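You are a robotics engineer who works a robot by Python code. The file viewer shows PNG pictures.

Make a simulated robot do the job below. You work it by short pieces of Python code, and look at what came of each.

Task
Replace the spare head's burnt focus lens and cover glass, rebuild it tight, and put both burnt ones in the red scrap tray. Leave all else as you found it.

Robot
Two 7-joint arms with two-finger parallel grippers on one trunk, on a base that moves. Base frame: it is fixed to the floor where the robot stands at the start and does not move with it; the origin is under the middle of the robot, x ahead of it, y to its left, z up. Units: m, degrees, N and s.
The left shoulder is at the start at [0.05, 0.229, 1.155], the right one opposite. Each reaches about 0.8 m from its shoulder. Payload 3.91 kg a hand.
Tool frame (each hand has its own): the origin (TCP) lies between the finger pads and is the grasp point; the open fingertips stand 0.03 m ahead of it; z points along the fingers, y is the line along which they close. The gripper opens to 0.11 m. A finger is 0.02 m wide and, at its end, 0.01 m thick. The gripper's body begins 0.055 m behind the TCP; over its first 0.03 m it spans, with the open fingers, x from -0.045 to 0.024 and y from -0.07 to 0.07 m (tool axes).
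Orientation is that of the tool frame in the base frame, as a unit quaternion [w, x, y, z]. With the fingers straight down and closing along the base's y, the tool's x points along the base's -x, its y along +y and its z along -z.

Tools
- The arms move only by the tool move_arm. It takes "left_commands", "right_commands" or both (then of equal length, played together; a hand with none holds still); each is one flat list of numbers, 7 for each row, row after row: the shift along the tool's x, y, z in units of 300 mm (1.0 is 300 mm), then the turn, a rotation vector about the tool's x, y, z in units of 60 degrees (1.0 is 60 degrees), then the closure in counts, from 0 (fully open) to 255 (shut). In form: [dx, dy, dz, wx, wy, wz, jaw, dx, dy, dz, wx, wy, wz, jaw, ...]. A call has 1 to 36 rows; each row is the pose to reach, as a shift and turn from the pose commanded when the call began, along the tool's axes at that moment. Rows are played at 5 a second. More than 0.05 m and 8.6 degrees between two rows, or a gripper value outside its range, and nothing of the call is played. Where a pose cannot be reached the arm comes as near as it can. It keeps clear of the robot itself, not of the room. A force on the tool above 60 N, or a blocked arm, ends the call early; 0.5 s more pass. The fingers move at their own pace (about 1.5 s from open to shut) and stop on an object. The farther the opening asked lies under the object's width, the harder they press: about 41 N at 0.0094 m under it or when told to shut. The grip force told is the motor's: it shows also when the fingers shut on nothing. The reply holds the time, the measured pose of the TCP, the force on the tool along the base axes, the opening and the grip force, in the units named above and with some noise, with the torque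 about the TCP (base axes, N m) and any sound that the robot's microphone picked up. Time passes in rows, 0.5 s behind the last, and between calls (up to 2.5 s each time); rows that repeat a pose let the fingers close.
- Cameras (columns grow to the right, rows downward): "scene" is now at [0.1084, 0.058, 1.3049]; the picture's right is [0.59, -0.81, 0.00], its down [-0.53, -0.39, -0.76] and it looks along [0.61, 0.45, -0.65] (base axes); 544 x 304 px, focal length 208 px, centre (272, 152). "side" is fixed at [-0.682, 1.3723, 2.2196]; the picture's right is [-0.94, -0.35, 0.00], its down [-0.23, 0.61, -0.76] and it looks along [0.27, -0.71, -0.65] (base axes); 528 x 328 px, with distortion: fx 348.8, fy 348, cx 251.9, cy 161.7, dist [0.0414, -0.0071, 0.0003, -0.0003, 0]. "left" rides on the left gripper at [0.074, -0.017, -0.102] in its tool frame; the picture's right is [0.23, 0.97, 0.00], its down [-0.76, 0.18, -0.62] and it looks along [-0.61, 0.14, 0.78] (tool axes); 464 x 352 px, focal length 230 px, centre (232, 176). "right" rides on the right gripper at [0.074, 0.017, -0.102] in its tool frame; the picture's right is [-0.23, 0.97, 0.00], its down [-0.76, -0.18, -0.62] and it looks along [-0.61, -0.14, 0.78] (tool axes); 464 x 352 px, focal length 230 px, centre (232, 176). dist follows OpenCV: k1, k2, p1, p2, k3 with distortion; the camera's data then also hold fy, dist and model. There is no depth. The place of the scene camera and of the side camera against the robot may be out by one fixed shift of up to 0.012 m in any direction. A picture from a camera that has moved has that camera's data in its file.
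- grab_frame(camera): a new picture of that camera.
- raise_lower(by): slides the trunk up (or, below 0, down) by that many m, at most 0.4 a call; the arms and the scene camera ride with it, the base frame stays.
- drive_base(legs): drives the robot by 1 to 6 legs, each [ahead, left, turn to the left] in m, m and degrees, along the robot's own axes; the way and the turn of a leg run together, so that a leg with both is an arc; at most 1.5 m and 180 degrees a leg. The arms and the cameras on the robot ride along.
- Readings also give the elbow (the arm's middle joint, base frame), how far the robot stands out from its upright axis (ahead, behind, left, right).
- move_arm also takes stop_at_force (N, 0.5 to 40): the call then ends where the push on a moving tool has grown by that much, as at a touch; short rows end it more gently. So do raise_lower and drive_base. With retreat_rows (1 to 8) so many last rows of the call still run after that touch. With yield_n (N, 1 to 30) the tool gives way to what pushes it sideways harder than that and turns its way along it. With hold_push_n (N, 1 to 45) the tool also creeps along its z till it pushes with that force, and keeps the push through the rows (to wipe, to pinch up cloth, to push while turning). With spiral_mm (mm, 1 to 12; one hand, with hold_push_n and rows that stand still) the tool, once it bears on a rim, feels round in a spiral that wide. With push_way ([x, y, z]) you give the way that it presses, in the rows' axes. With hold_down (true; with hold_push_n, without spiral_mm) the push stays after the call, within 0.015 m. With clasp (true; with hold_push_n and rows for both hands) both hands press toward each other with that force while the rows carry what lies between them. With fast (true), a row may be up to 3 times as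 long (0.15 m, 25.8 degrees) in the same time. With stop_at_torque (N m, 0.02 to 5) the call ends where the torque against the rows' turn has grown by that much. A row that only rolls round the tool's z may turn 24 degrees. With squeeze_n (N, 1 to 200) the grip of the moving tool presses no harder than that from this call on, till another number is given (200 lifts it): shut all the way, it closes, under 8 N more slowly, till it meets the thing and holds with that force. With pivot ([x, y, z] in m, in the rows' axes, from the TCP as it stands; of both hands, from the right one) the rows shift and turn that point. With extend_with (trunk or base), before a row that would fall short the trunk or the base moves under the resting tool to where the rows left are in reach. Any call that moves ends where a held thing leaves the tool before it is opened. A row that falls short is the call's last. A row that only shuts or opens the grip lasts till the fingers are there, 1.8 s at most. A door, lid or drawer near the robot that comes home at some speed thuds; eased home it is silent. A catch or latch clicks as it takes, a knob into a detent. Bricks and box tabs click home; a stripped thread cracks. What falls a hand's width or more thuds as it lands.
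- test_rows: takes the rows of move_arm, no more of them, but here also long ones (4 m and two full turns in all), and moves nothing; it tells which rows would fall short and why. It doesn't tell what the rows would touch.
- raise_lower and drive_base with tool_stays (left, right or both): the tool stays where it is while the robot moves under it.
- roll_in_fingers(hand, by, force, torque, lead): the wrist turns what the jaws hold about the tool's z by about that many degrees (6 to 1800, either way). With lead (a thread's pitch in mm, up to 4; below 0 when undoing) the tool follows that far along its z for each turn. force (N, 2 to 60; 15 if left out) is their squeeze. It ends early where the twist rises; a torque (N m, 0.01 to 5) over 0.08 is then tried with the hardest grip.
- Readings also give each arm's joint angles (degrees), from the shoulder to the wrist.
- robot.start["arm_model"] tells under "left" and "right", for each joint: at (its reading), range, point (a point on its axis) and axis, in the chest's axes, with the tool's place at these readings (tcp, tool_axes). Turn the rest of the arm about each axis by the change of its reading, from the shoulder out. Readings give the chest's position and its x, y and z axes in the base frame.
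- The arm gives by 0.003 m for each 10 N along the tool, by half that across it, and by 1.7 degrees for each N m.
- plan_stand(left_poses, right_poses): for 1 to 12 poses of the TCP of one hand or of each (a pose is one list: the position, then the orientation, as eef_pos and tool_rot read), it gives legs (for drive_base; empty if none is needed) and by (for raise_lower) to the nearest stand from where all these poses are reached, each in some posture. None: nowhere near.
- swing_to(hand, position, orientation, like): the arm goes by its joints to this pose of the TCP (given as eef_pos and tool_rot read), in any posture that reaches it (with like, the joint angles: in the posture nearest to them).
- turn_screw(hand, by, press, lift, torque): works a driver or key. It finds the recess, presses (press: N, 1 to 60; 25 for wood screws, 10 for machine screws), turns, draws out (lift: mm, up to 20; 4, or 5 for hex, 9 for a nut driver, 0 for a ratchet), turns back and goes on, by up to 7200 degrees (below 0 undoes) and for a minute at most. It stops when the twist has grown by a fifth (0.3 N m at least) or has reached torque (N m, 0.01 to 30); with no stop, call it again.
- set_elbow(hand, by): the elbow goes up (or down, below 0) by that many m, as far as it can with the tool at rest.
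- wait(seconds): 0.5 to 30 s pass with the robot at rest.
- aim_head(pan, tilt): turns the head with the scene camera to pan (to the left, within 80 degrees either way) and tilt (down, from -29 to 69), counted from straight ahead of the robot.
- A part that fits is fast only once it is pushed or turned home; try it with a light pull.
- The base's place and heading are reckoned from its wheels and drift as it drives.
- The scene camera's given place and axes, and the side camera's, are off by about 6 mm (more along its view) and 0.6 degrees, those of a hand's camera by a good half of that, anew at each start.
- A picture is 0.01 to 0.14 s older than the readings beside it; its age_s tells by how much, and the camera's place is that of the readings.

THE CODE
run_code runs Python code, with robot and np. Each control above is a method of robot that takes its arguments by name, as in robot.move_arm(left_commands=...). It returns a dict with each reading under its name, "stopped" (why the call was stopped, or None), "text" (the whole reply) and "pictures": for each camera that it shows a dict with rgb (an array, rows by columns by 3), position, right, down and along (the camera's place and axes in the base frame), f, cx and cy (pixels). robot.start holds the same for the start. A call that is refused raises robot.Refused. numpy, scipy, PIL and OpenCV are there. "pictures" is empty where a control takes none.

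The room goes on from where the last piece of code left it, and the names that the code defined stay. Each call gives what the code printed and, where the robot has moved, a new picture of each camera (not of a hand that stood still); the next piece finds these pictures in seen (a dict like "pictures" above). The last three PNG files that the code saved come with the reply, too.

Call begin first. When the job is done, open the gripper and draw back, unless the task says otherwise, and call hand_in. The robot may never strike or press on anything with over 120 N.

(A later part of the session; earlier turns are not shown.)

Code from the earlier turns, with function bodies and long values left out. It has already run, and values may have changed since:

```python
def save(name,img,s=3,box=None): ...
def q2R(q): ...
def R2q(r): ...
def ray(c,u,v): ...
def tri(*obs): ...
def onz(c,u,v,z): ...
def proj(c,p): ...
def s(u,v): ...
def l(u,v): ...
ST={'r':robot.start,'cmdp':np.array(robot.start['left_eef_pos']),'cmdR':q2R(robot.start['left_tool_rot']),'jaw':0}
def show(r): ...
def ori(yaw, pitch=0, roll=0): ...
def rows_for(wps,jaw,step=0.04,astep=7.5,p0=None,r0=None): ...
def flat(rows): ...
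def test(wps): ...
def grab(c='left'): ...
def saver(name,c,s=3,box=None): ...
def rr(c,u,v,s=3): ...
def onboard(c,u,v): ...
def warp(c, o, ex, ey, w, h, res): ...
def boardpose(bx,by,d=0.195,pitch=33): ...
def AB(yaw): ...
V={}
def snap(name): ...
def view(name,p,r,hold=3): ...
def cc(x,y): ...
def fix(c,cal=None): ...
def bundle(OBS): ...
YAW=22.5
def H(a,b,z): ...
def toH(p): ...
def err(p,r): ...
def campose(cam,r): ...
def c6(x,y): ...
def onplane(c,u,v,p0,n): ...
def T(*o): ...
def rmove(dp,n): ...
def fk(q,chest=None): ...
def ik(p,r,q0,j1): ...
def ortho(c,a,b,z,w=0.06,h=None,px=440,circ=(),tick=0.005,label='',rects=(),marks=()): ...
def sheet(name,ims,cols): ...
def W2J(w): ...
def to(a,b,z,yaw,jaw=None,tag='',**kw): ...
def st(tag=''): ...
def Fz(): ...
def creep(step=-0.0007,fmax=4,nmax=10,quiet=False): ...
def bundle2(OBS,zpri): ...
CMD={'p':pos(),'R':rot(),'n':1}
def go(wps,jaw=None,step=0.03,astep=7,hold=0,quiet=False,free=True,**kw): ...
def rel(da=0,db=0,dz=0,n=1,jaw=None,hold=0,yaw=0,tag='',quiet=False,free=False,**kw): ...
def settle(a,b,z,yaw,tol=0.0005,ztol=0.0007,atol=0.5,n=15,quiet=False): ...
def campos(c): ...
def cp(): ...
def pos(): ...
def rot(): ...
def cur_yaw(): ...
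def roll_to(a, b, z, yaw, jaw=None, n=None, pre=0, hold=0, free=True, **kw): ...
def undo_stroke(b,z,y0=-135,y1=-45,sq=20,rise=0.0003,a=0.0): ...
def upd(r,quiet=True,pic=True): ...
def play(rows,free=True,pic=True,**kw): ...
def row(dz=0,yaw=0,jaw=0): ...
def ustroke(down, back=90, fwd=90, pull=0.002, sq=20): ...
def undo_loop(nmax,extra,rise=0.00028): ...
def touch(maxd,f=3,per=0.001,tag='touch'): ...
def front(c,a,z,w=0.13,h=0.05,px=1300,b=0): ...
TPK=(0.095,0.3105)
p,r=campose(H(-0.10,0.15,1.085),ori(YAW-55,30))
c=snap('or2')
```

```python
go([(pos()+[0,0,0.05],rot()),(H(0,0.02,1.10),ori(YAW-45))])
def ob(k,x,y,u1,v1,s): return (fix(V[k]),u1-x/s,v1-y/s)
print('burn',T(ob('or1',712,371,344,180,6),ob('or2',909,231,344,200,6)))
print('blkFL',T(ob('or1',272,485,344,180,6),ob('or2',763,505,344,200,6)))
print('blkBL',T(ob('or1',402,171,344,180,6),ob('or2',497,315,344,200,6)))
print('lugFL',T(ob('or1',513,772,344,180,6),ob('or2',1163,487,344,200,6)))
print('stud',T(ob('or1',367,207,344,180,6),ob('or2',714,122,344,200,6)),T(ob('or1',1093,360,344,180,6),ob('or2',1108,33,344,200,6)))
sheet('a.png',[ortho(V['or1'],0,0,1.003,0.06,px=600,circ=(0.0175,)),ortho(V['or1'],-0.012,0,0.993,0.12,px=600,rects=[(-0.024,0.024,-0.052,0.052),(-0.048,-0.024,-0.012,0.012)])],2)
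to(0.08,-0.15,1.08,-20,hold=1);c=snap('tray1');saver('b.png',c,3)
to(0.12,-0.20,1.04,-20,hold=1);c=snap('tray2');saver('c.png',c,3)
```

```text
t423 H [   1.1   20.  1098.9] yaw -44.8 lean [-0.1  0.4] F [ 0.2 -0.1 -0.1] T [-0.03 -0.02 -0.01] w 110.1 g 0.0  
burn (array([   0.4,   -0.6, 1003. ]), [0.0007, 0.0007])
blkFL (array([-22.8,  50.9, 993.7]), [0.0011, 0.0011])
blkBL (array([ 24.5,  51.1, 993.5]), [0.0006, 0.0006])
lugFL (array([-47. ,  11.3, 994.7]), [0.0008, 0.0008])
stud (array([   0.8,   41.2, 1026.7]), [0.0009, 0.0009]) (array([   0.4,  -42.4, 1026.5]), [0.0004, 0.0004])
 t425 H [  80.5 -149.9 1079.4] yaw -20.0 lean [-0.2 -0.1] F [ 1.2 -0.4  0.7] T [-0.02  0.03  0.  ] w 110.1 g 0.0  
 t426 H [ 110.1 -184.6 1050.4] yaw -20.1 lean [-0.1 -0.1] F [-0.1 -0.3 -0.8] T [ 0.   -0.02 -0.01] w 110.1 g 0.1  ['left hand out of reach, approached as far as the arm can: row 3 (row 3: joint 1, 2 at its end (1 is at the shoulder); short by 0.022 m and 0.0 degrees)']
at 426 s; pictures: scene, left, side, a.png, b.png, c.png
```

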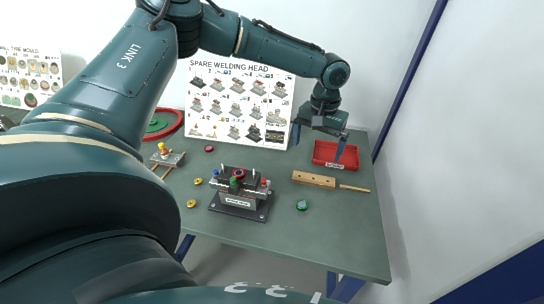

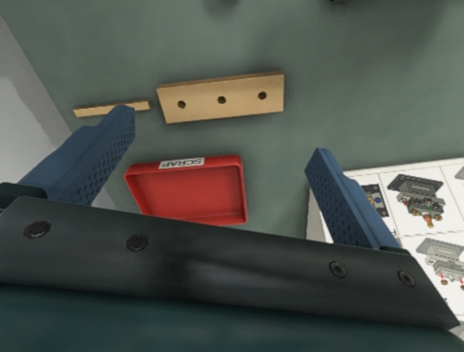

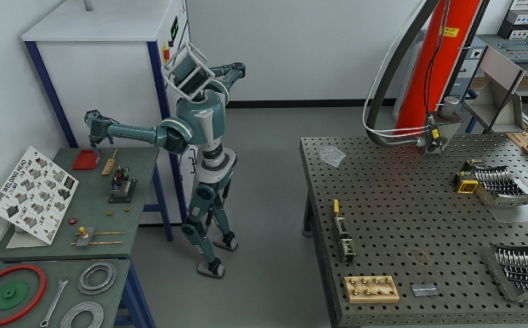

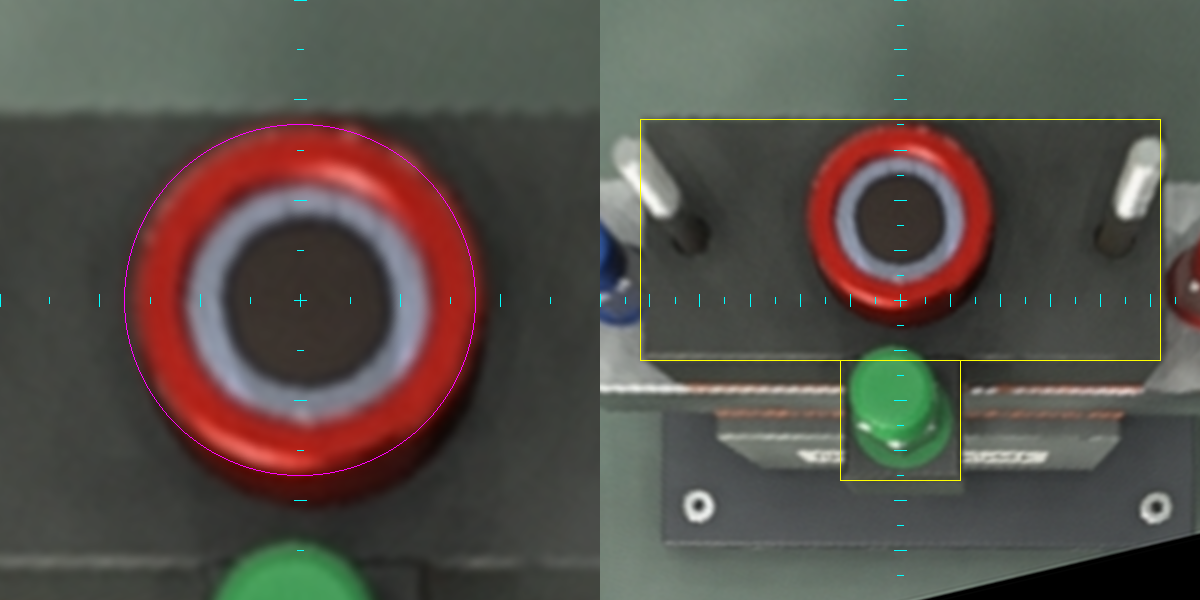

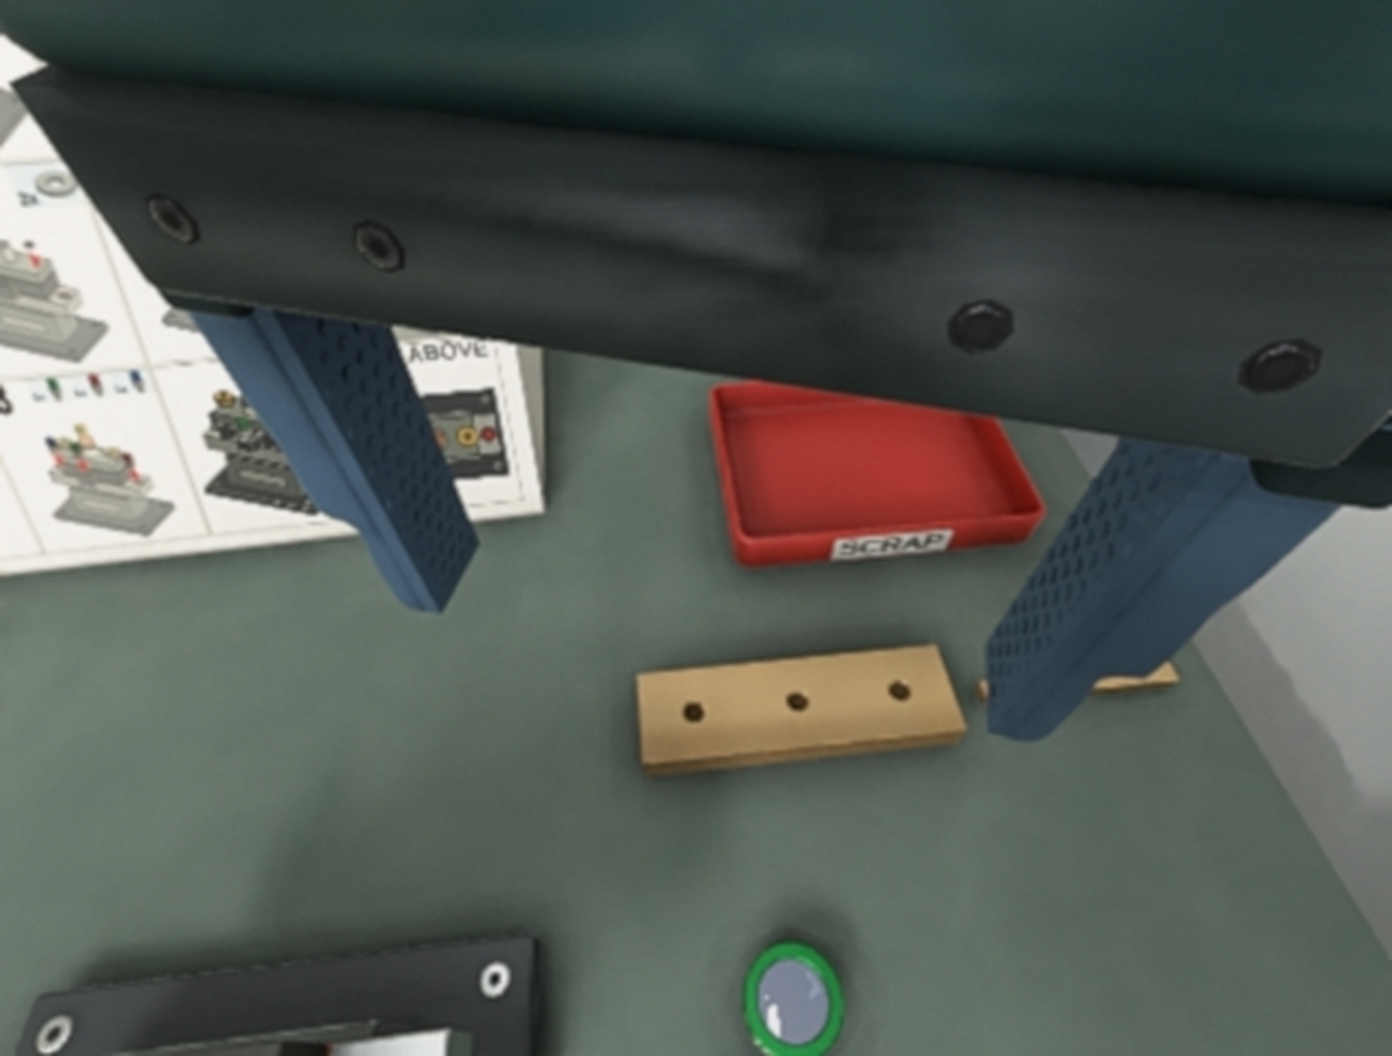

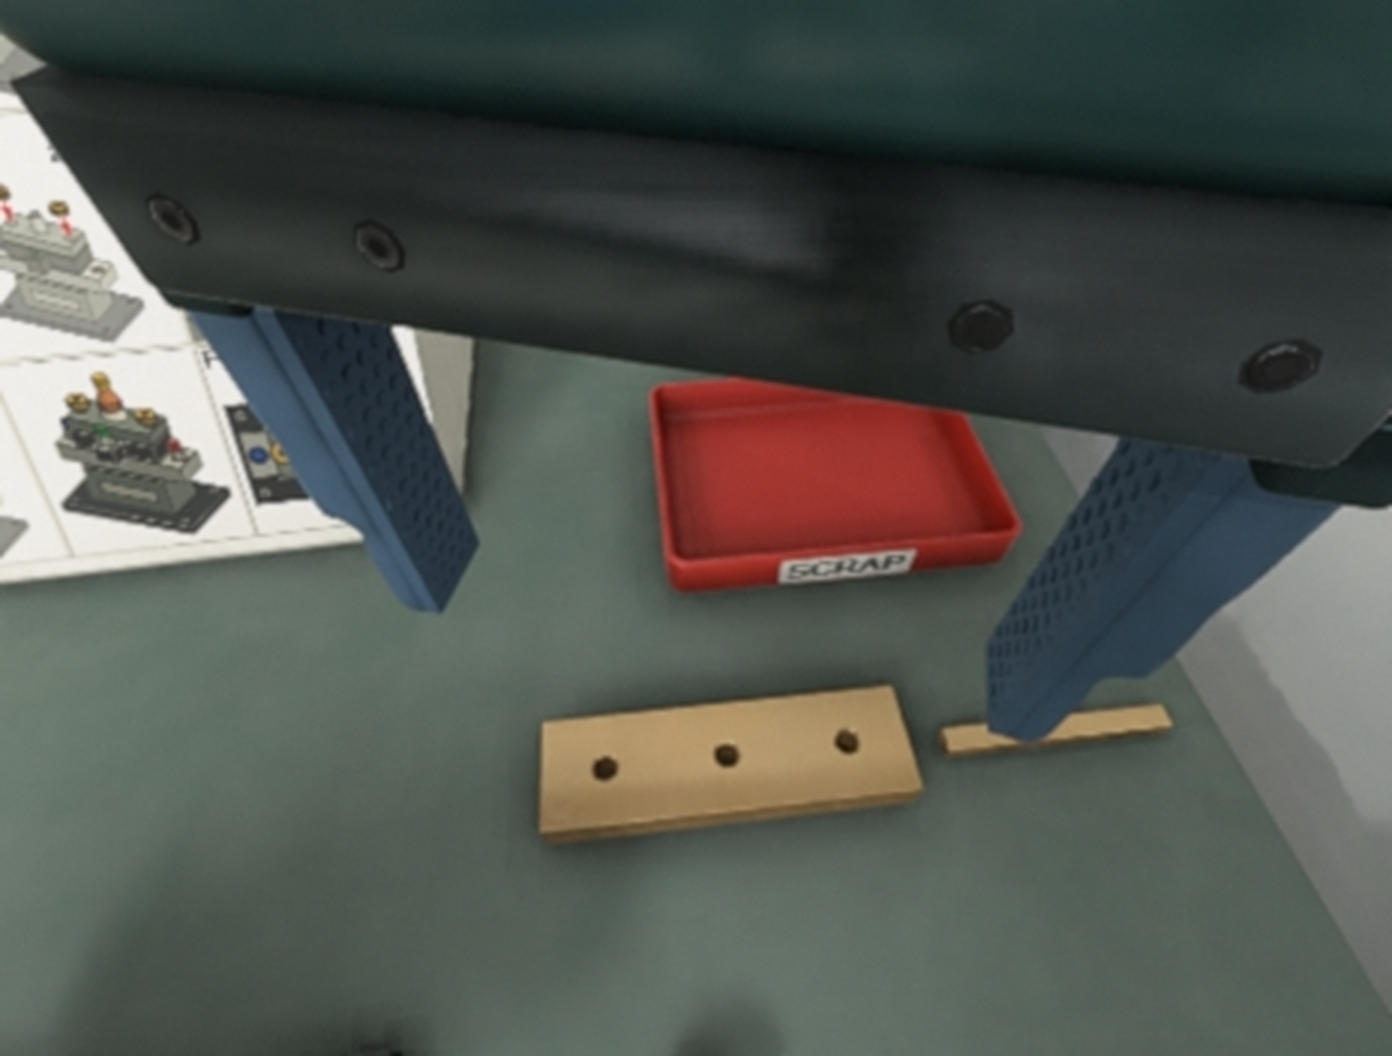

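```python
to(0.03,-0.06,1.09,0,jaw=W2J(0.042),hold=2)
to(0,0,1.075,0,hold=1);print(ST['r']['left_joint angles'])
to(0,0,1.04,0,step=0.01,hold=1,stop_at_force=4)
c=snap('x');ortho(c,0,0,1.003,0.11,0.06,px=1100,circ=(0.0175,)).save('a.png')
```

```text
t428 H [  27.4  -60.  1090.2] yaw 0.1 lean [0.3 0.1] F [ 0.3 -0.2 -0.2] T [0.   0.03 0.04] w 46.3 g 0.0  
 t429 H [  -1.7   -0.3 1074.5] yaw 0.1 lean [-0.1 -0.2] F [-0.7 -0.8  0.3] T [0.01 0.02 0.  ] w 42.4 g 0.0  
[-38.9, 104.7, 38.9, 125.0, 99.0, -82.5, 66.4]
 t431 H [  -2.2   -1.3 1040.6] yaw 0.1 lean [-0.1 -0.2] F [ 0.2 -0.6 -0.1] T [ 0.02 -0.01 -0.02] w 42.4 g 0.0
at 431 s; pictures: scene, left, side, a.png
```

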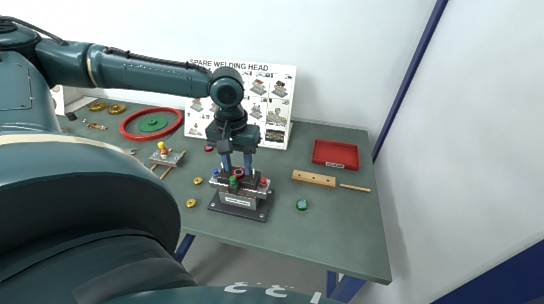

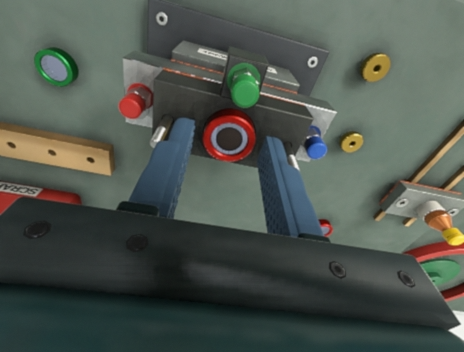

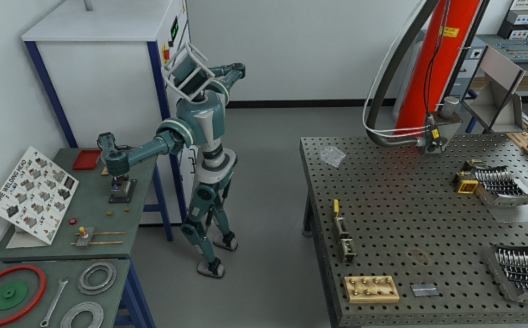

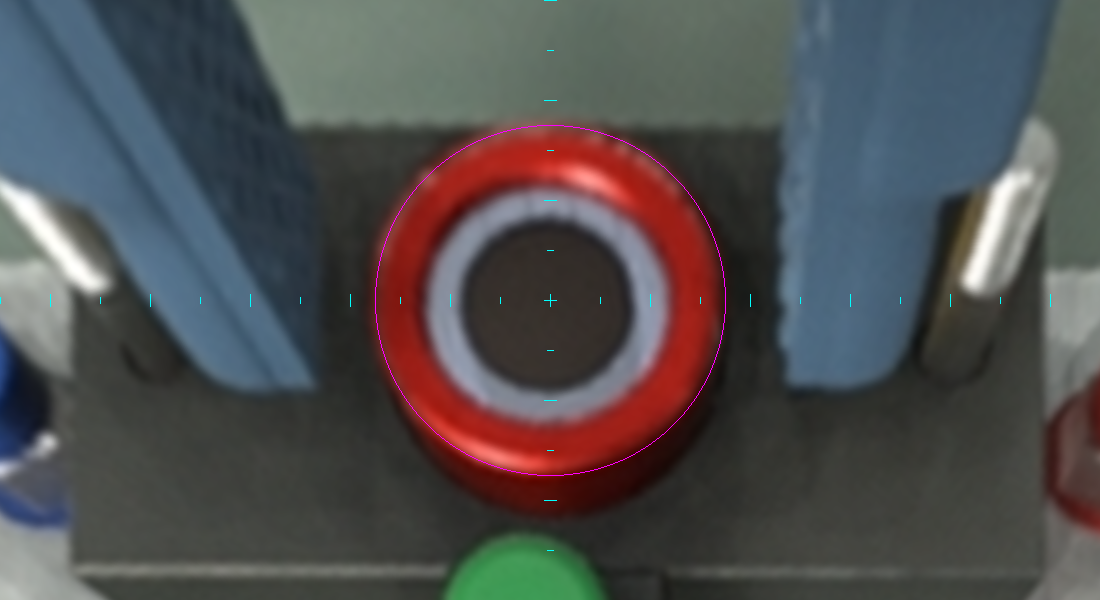

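```python
rel(da=0.0018,db=0.001,hold=1);CMD['p']=H(0,0,toH(CMD['p'])[2])
to(0,0,1.025,0,step=0.003,hold=1,stop_at_force=3)
if not ST['r']['stopped']:
    snap('or_open')
    rel(jaw=255,hold=2,squeeze_n=12,tag='grip');snap('or_grip')
    for i in range(3): rel(dz=0.003,n=2,hold=2,stop_at_force=5);snap('or_up%d'%i)
    saver('a.png',ST['c'],6,(120,40,344,200))
```

```text
t431 H [   1.3    0.  1039.6] yaw 0.1 lean [-0.1 -0.2] F [-0.6 -0.1 -0.5] T [ 0.   -0.02  0.01] w 42.4 g 0.0  
 t433 H [   1.5   -0.1 1025. ] yaw 0.2 lean [-0.2 -0.2] F [0.  0.1 0.7] T [-0.01 -0.01  0.03] w 42.4 g 0.1  
grip t435 H [   0.7   -0.4 1024.7] yaw 0.1 lean [-0.1 -0.1] F [-0.3  0.2 -1. ] T [-0.02  0.01 -0.01] w 33.0 g 10.3  
 t436 H [   1.1   -0.8 1028. ] yaw 0.1 lean [-0.1 -0.1] F [ 0.3  0.2 -0.9] T [0.01 0.03 0.  ] w 33.0 g 10.5  
 t437 H [   0.3   -2.5 1031.8] yaw 0.2 lean [-0.1 -0.2] F [-0.9 -0.7 -0.5] T [ 0.01  0.02 -0.03] w 33.0 g 10.8  
 t438 H [   0.9    0.  1035.1] yaw 0.0 lean [-0.2  0. ] F [ 0.5 -0.3 -0.8] T [-0.01 -0.02  0.  ] w 33.0 g 10.4
at 438 s; pictures: scene, left, side, a.png
```

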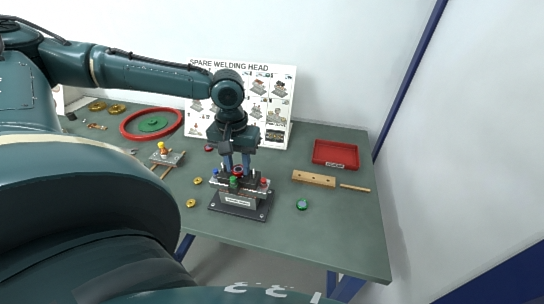

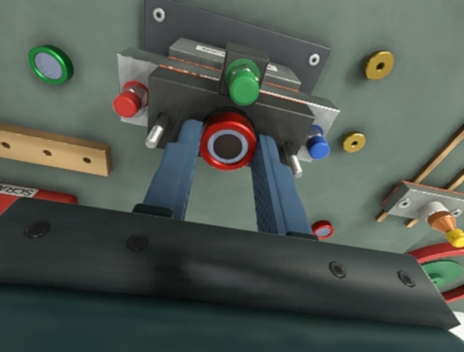

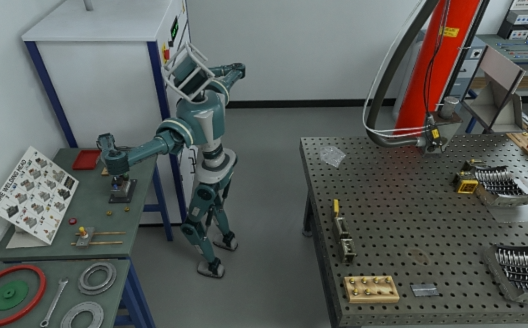

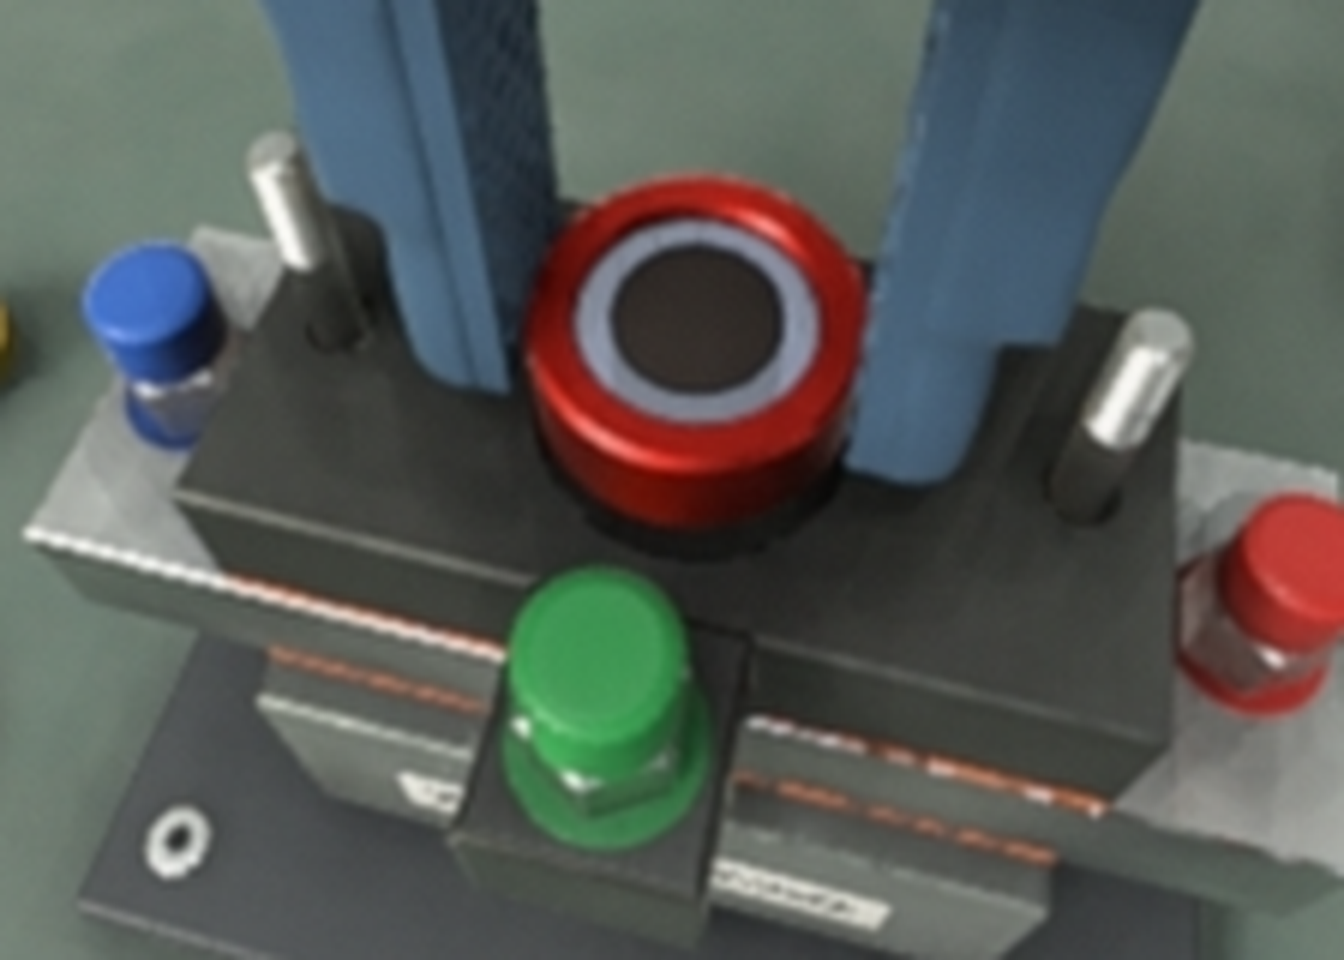

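```python
to(0,0,1.085,0,step=0.008,hold=1);snap('or_high');saver('a.png',ST['c'],6,(120,20,344,180))
OLDR=(0.13,0.11)
go([(H(0.06,0.05,1.09),ori(YAW-40)),(H(*OLDR,1.07),ori(YAW-90))])
to(*OLDR,0.927,-90,step=0.02,hold=1)
print(touch(0.018,f=2.5));zOR=toH(pos())
rel(jaw=W2J(0.046),hold=1)
rel(dz=0.03,n=3,free=True)
to(*OLDR,1.08,-90)
```

```text
t439 H [   1.1   -0.9 1086.4] yaw 0.0 lean [-0.1 -0.1] F [ 0.9 -0.1 -0.9] T [-0.    0.02  0.  ] w 33.0 g 11.0  
 t443 H [ 130.9  110.3 1072.1] yaw -90.2 lean [0.3 0.3] F [-0.9 -0.1 -1. ] T [ 0.02 -0.01 -0.02] w 33.0 g 10.3  
 t445 H [130.2 108.6 925.4] yaw -90.0 lean [-0.2  0.2] F [ 0.5 -0.1 -0.8] T [-0.05 -0.01 -0.02] w 33.0 g 10.5  
touch t448 H [131.8 109.  914.9] yaw -89.9 lean [-0.1  0.1] F [-0.6  0.6 -0.2] T [-0.01 -0.02  0.01] w 33.0 g 10.1 stopped in row 15 (left hand): FORCE 
True
 t449 H [131.8 109.  914.9] yaw -89.9 lean [-0.1  0.1] F [ 0.2 -0.2 -0.1] T [0.02 0.   0.01] w 46.2 g 0.1  
 t450 H [131.8 108.9 943.4] yaw -90.0 lean [-0.1  0.2] F [0.  0.1 0.2] T [0. 0. 0.] w 46.2 g 0.0  
 t452 H [ 129.5  112.6 1079.2] yaw -90.0 lean [-0.1  0.1] F [ 0.6 -0.3 -1.4] T [-0.03 -0.02  0.  ] w 46.2 g 0.0
at 452 s; pictures: scene, left, side, a.png
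```

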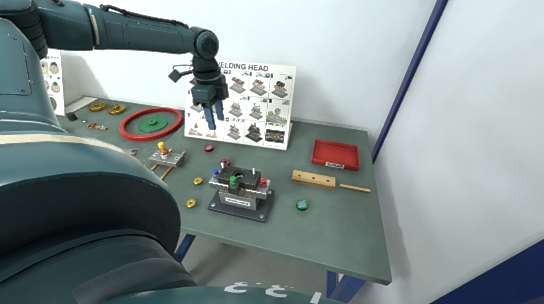

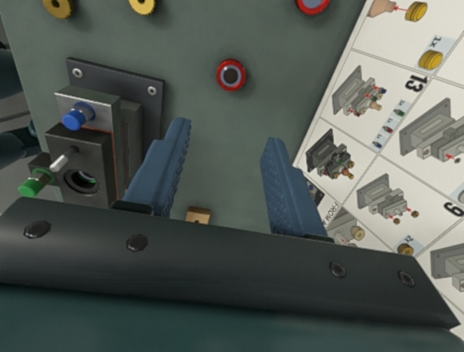

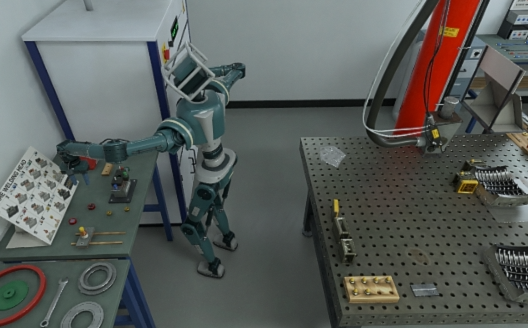

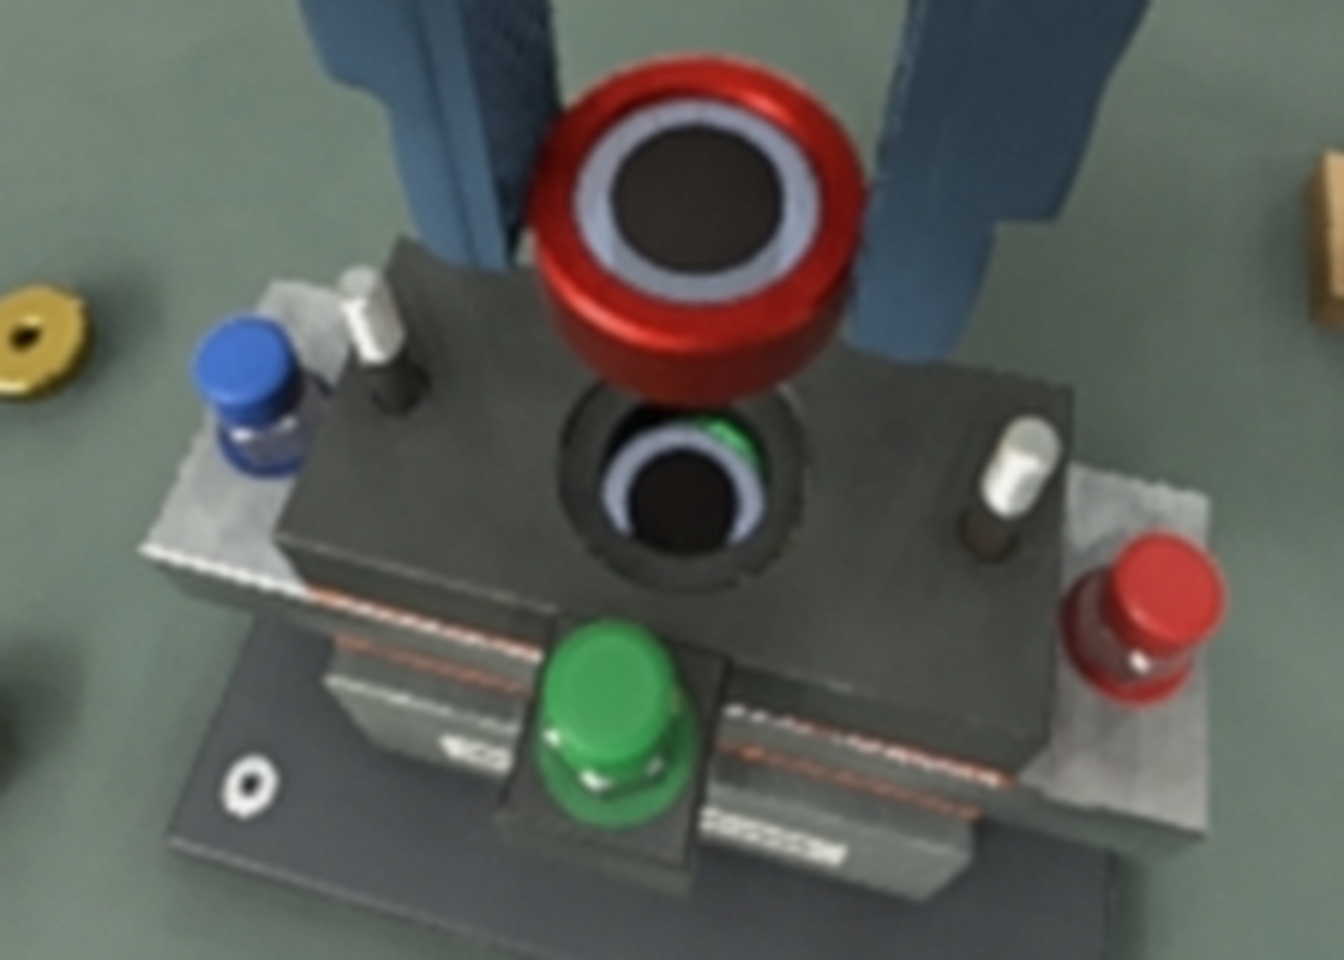

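```python
to(-0.012,0,1.085,-90,jaw=W2J(0.086),hold=2)
to(-0.012,0,1.035,-90,step=0.01,hold=1,stop_at_force=4)
for i in range(2): rel(dz=0.001*(-1)**i,free=True)
c=snap('x');ortho(c,-0.012,0,0.9935,0.14,0.12,px=1100,rects=[(-0.024,0.024,-0.052,0.052),(-0.048,-0.024,-0.012,0.012)]).save('a.png')
```

```text
t454 H [ -13.9   -2.4 1084.8] yaw -90.0 lean [0.1 0.2] F [ 0.2 -0.1 -0.2] T [-0.02  0.01 -0.01] w 85.7 g 0.1  
 t456 H [ -13.2   -0.3 1035.8] yaw -90.1 lean [ 0.1 -0.3] F [-0.3 -0.1  0.5] T [-0.01  0.   -0.03] w 85.7 g 0.1  
 t457 H [ -12.2    1.3 1036.8] yaw -90.0 lean [ 0.2 -0.3] F [-0.3 -0.1  0.7] T [0.03 0.01 0.  ] w 85.7 g 0.1  
 t458 H [ -13.7    1.  1036.2] yaw -90.0 lean [ 0.1 -0.3] F [ 0.2 -0.5 -0.3] T [-0.02 -0.    0.  ] w 85.7 g 0.0
at 458 s; pictures: scene, left, side, a.png
```

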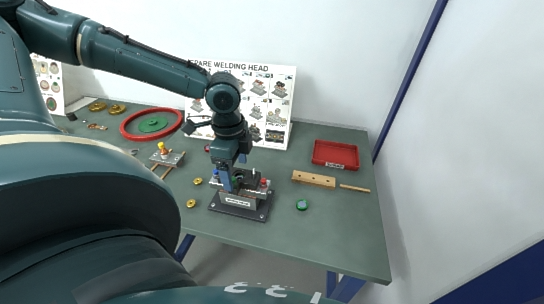

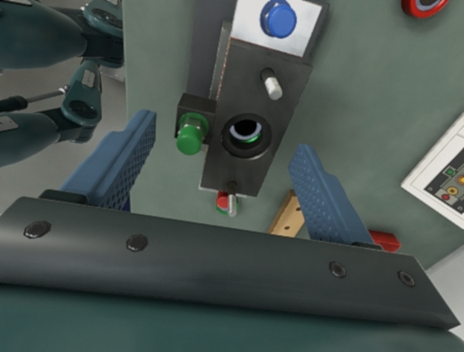

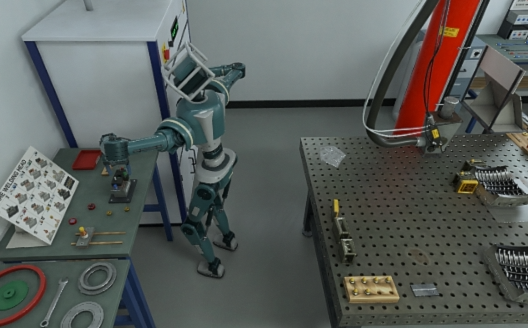

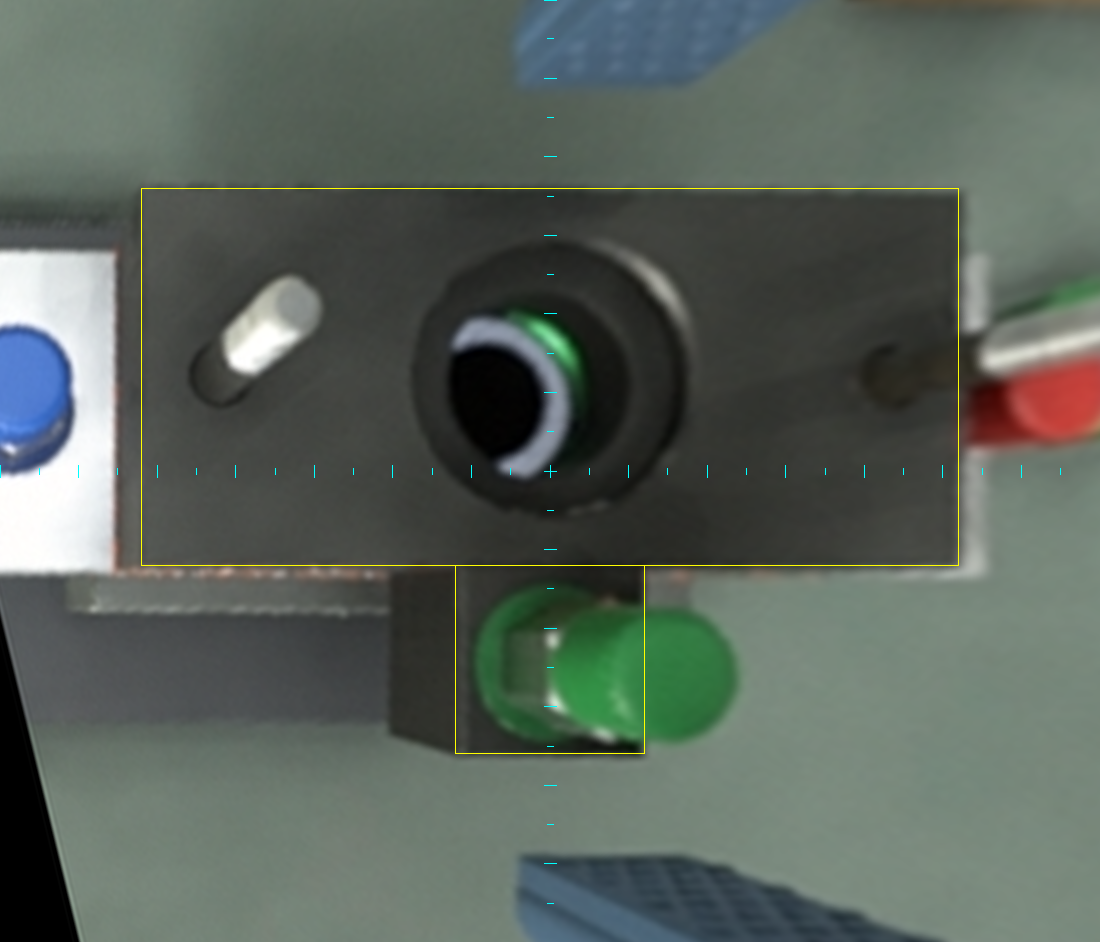

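```python
rel(da=0.0008,db=-0.0005,quiet=True);CMD['p']=H(-0.012,0,toH(CMD['p'])[2])
to(-0.012,0,1.005,-90,step=0.004,hold=1,stop_at_force=4)
if not ST['r']['stopped']:
    snap('bb_open')
    rel(jaw=255,hold=2,squeeze_n=30,tag='grip');snap('bb_grip')
    for i in range(3):
        rel(dz=0.002,n=2,hold=3)
        if Fz()<-9: break
    c=snap('bb_l6');saver('a.png',c,4,(60,0,404,240))
    s_=grab('scene');save('b.png',s_['rgb'],12,(195,135,285,215))
```

```text
t460 H [ -11.7    2.3 1005.8] yaw -89.9 lean [ 0.1 -0.3] F [-0.1  0.3  0. ] T [ 0.02 -0.01  0.02] w 85.7 g 0.0  
grip t461 H [ -12.3    1.9 1006.8] yaw -90.1 lean [-0.   0.2] F [-0.1 -1.  -0.4] T [0.06 0.03 0.01] w 71.9 g 25.1  
 t462 H [ -12.2    2.  1006.8] yaw -90.1 lean [-0.1  0.1] F [ 1.2 -0.5 -6.1] T [-0.03  0.09  0.  ] w 71.9 g 24.4  
 t464 H [ -12.2    1.  1009.8] yaw -90.1 lean [0.  0.2] F [-0.7 -0.9 -3.8] T [0.03 0.02 0.05] w 71.9 g 24.8  
 t465 H [ -11.1    0.  1010.7] yaw -90.1 lean [0.  0.1] F [-0.3  0.4 -2.9] T [-0.04  0.03  0.  ] w 71.9 g 24.5
at 465 s; pictures: scene, left, side, a.png, b.png
```

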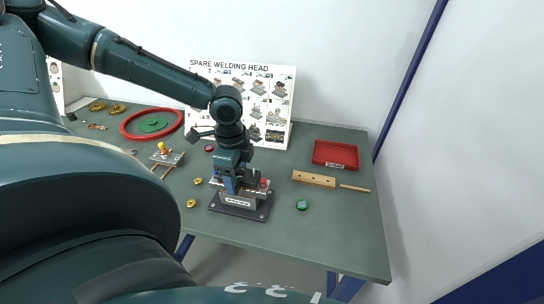

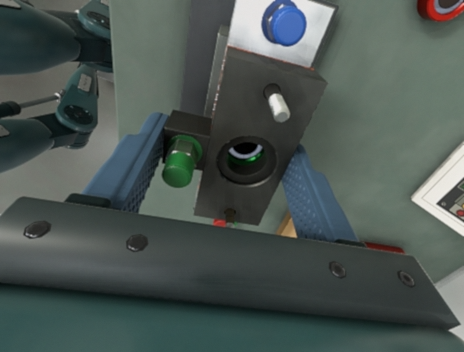

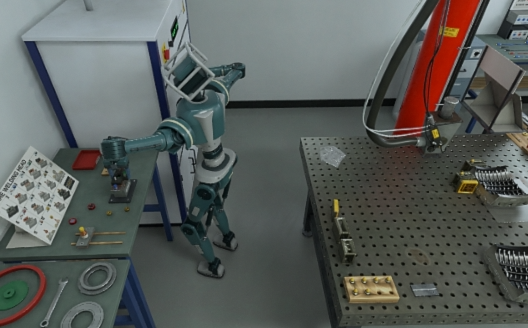

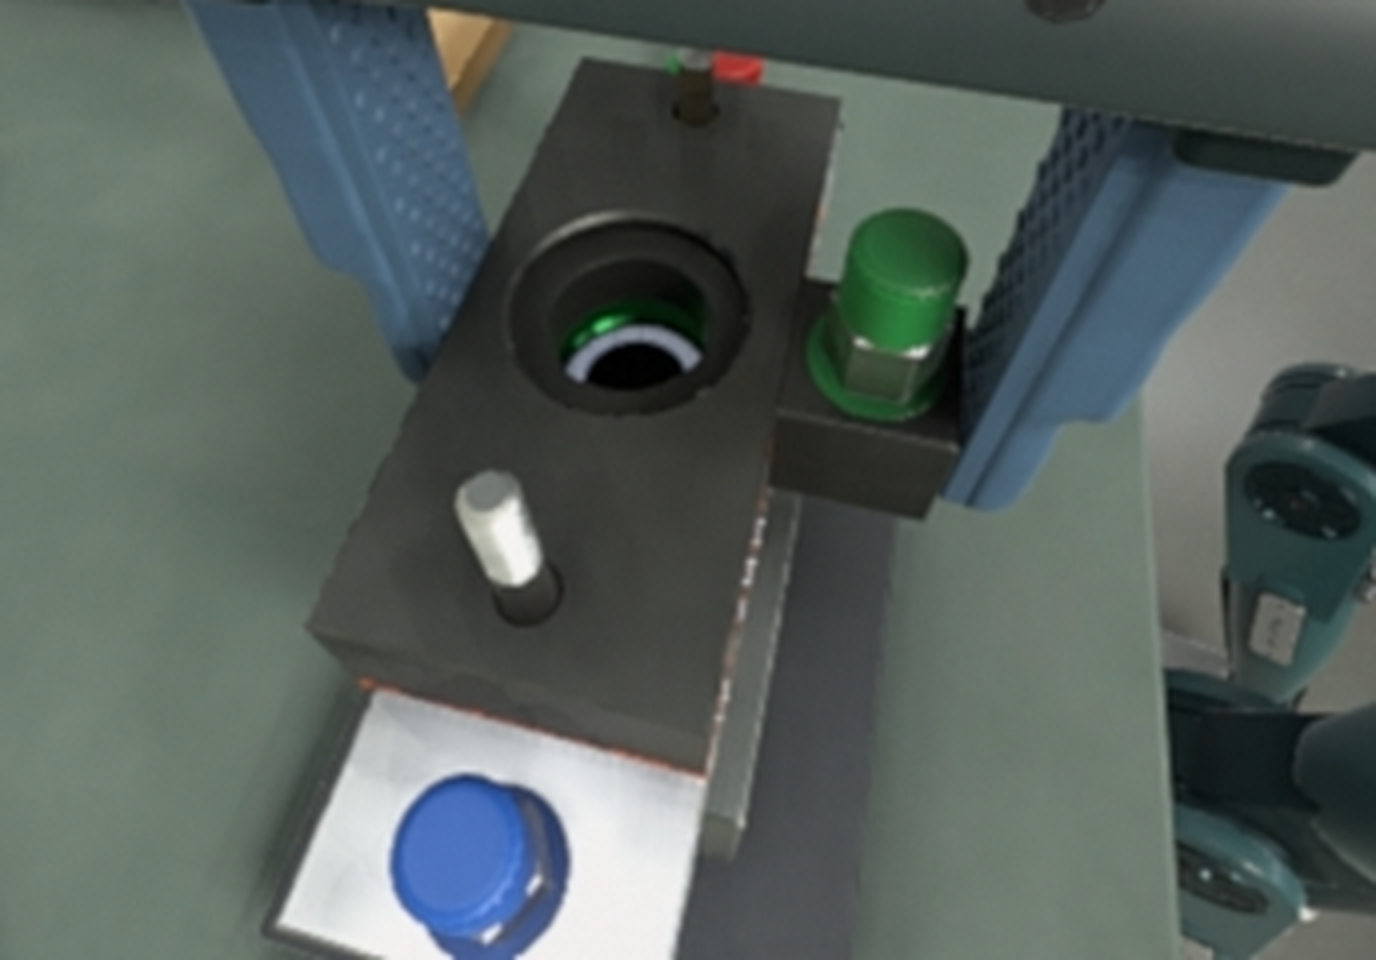

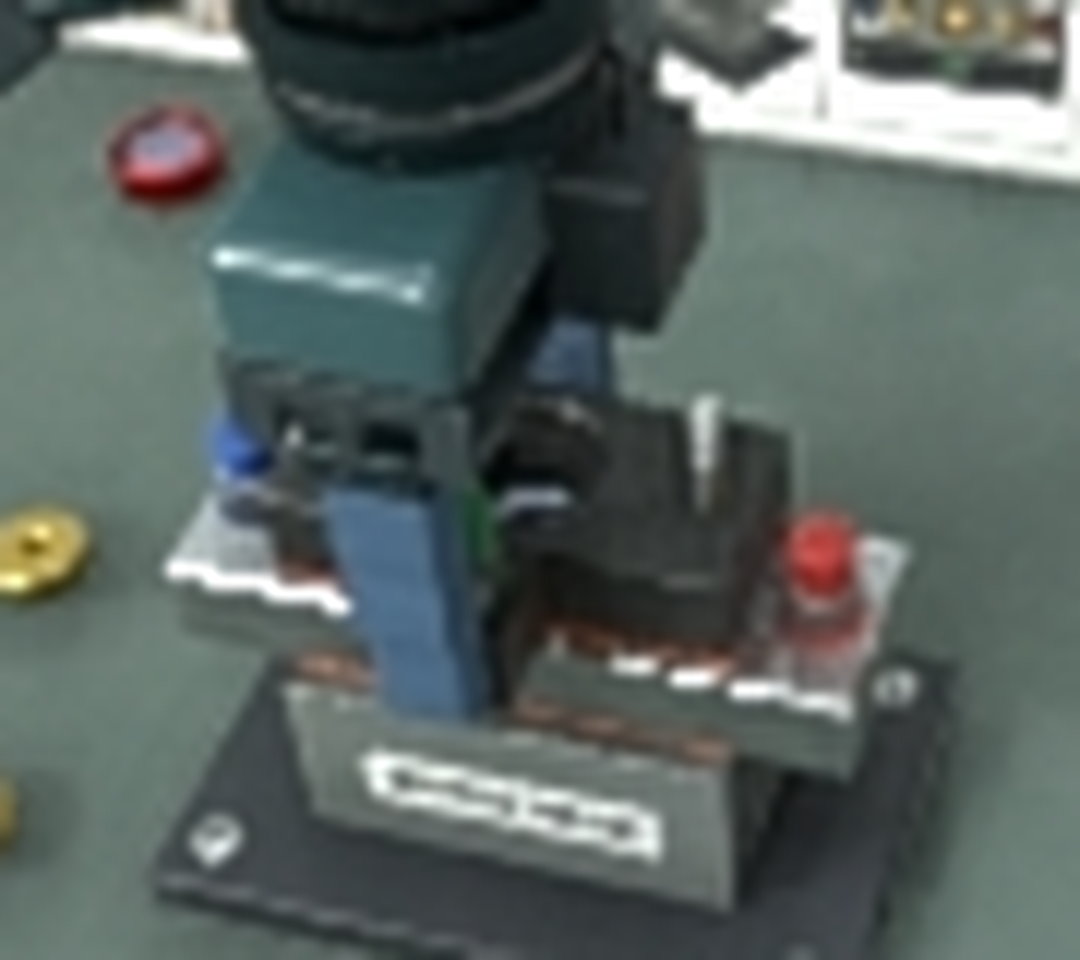

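```python
for i in range(11):
    rel(dz=0.006,n=3,hold=2,stop_at_force=7);snap('bb_up%d'%i)
    if ST['r']['stopped']: break
saver('a.png',ST['c'],4,(60,0,404,240))
s_=grab('scene');save('b.png',s_['rgb'],12,(195,125,285,205))
```

```text
t466 H [ -12.3    1.8 1017.5] yaw -90.1 lean [-0.   0.1] F [ 0.5  0.1 -3.9] T [ 0.02 -0.01 -0.01] w 71.9 g 25.0  
 t467 H [ -12.2    0.  1022.2] yaw -90.0 lean [0.1 0.2] F [ 1.4  1.  -2.8] T [0.   0.   0.02] w 71.9 g 24.0  
 t468 H [ -11.7    0.3 1027.1] yaw -90.1 lean [-0.   0.1] F [ 1.   2.6 -4.1] T [-0.    0.07 -0.05] w 71.9 g 24.4  
 t470 H [ -11.6    0.3 1033.7] yaw -90.0 lean [-0.1  0.3] F [-0.7  3.  -3.6] T [0.08 0.06 0.01] w 71.9 g 24.1  
 t471 H [ -12.3    1.6 1038.4] yaw -90.1 lean [0.  0.1] F [ 0.1  0.5 -3.5] T [ 0.02  0.02 -0.03] w 71.9 g 23.8  
 t472 H [ -10.4    1.2 1044.5] yaw -90.0 lean [-0.1  0.4] F [-0.9  2.6 -4. ] T [0.11 0.09 0.01] w 71.9 g 24.6  
 t473 H [ -12.4    0.9 1052.3] yaw -90.0 lean [-0.1  0.2] F [ 0.1 -0.  -3.3] T [ 0.02  0.   -0.03] w 71.9 g 24.4  
 t474 H [ -13.1    1.5 1058.9] yaw -90.0 lean [0.  0.2] F [-0.5  0.4 -2.4] T [-0.03  0.01  0.02] w 71.9 g 24.5  
 t476 H [ -11.5    0.4 1064.9] yaw -90.1 lean [0.  0.1] F [-0.7 -0.3 -3.6] T [0.01 0.02 0.01] w 71.9 g 24.6  
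 t477 H [ -12.1    1.3 1071.3] yaw -90.2 lean [0.1 0.1] F [-0.1  0.1 -3.4] T [-0.01  0.02  0.01] w 71.9 g 24.6  
 t478 H [ -12.4    0.  1077.4] yaw -90.1 lean [-0.1  0.1] F [ 0.7 -0.1 -3.2] T [0.01 0.02 0.  ] w 71.9 g 24.8
at 478 s; pictures: scene, left, side, a.png, b.png
```

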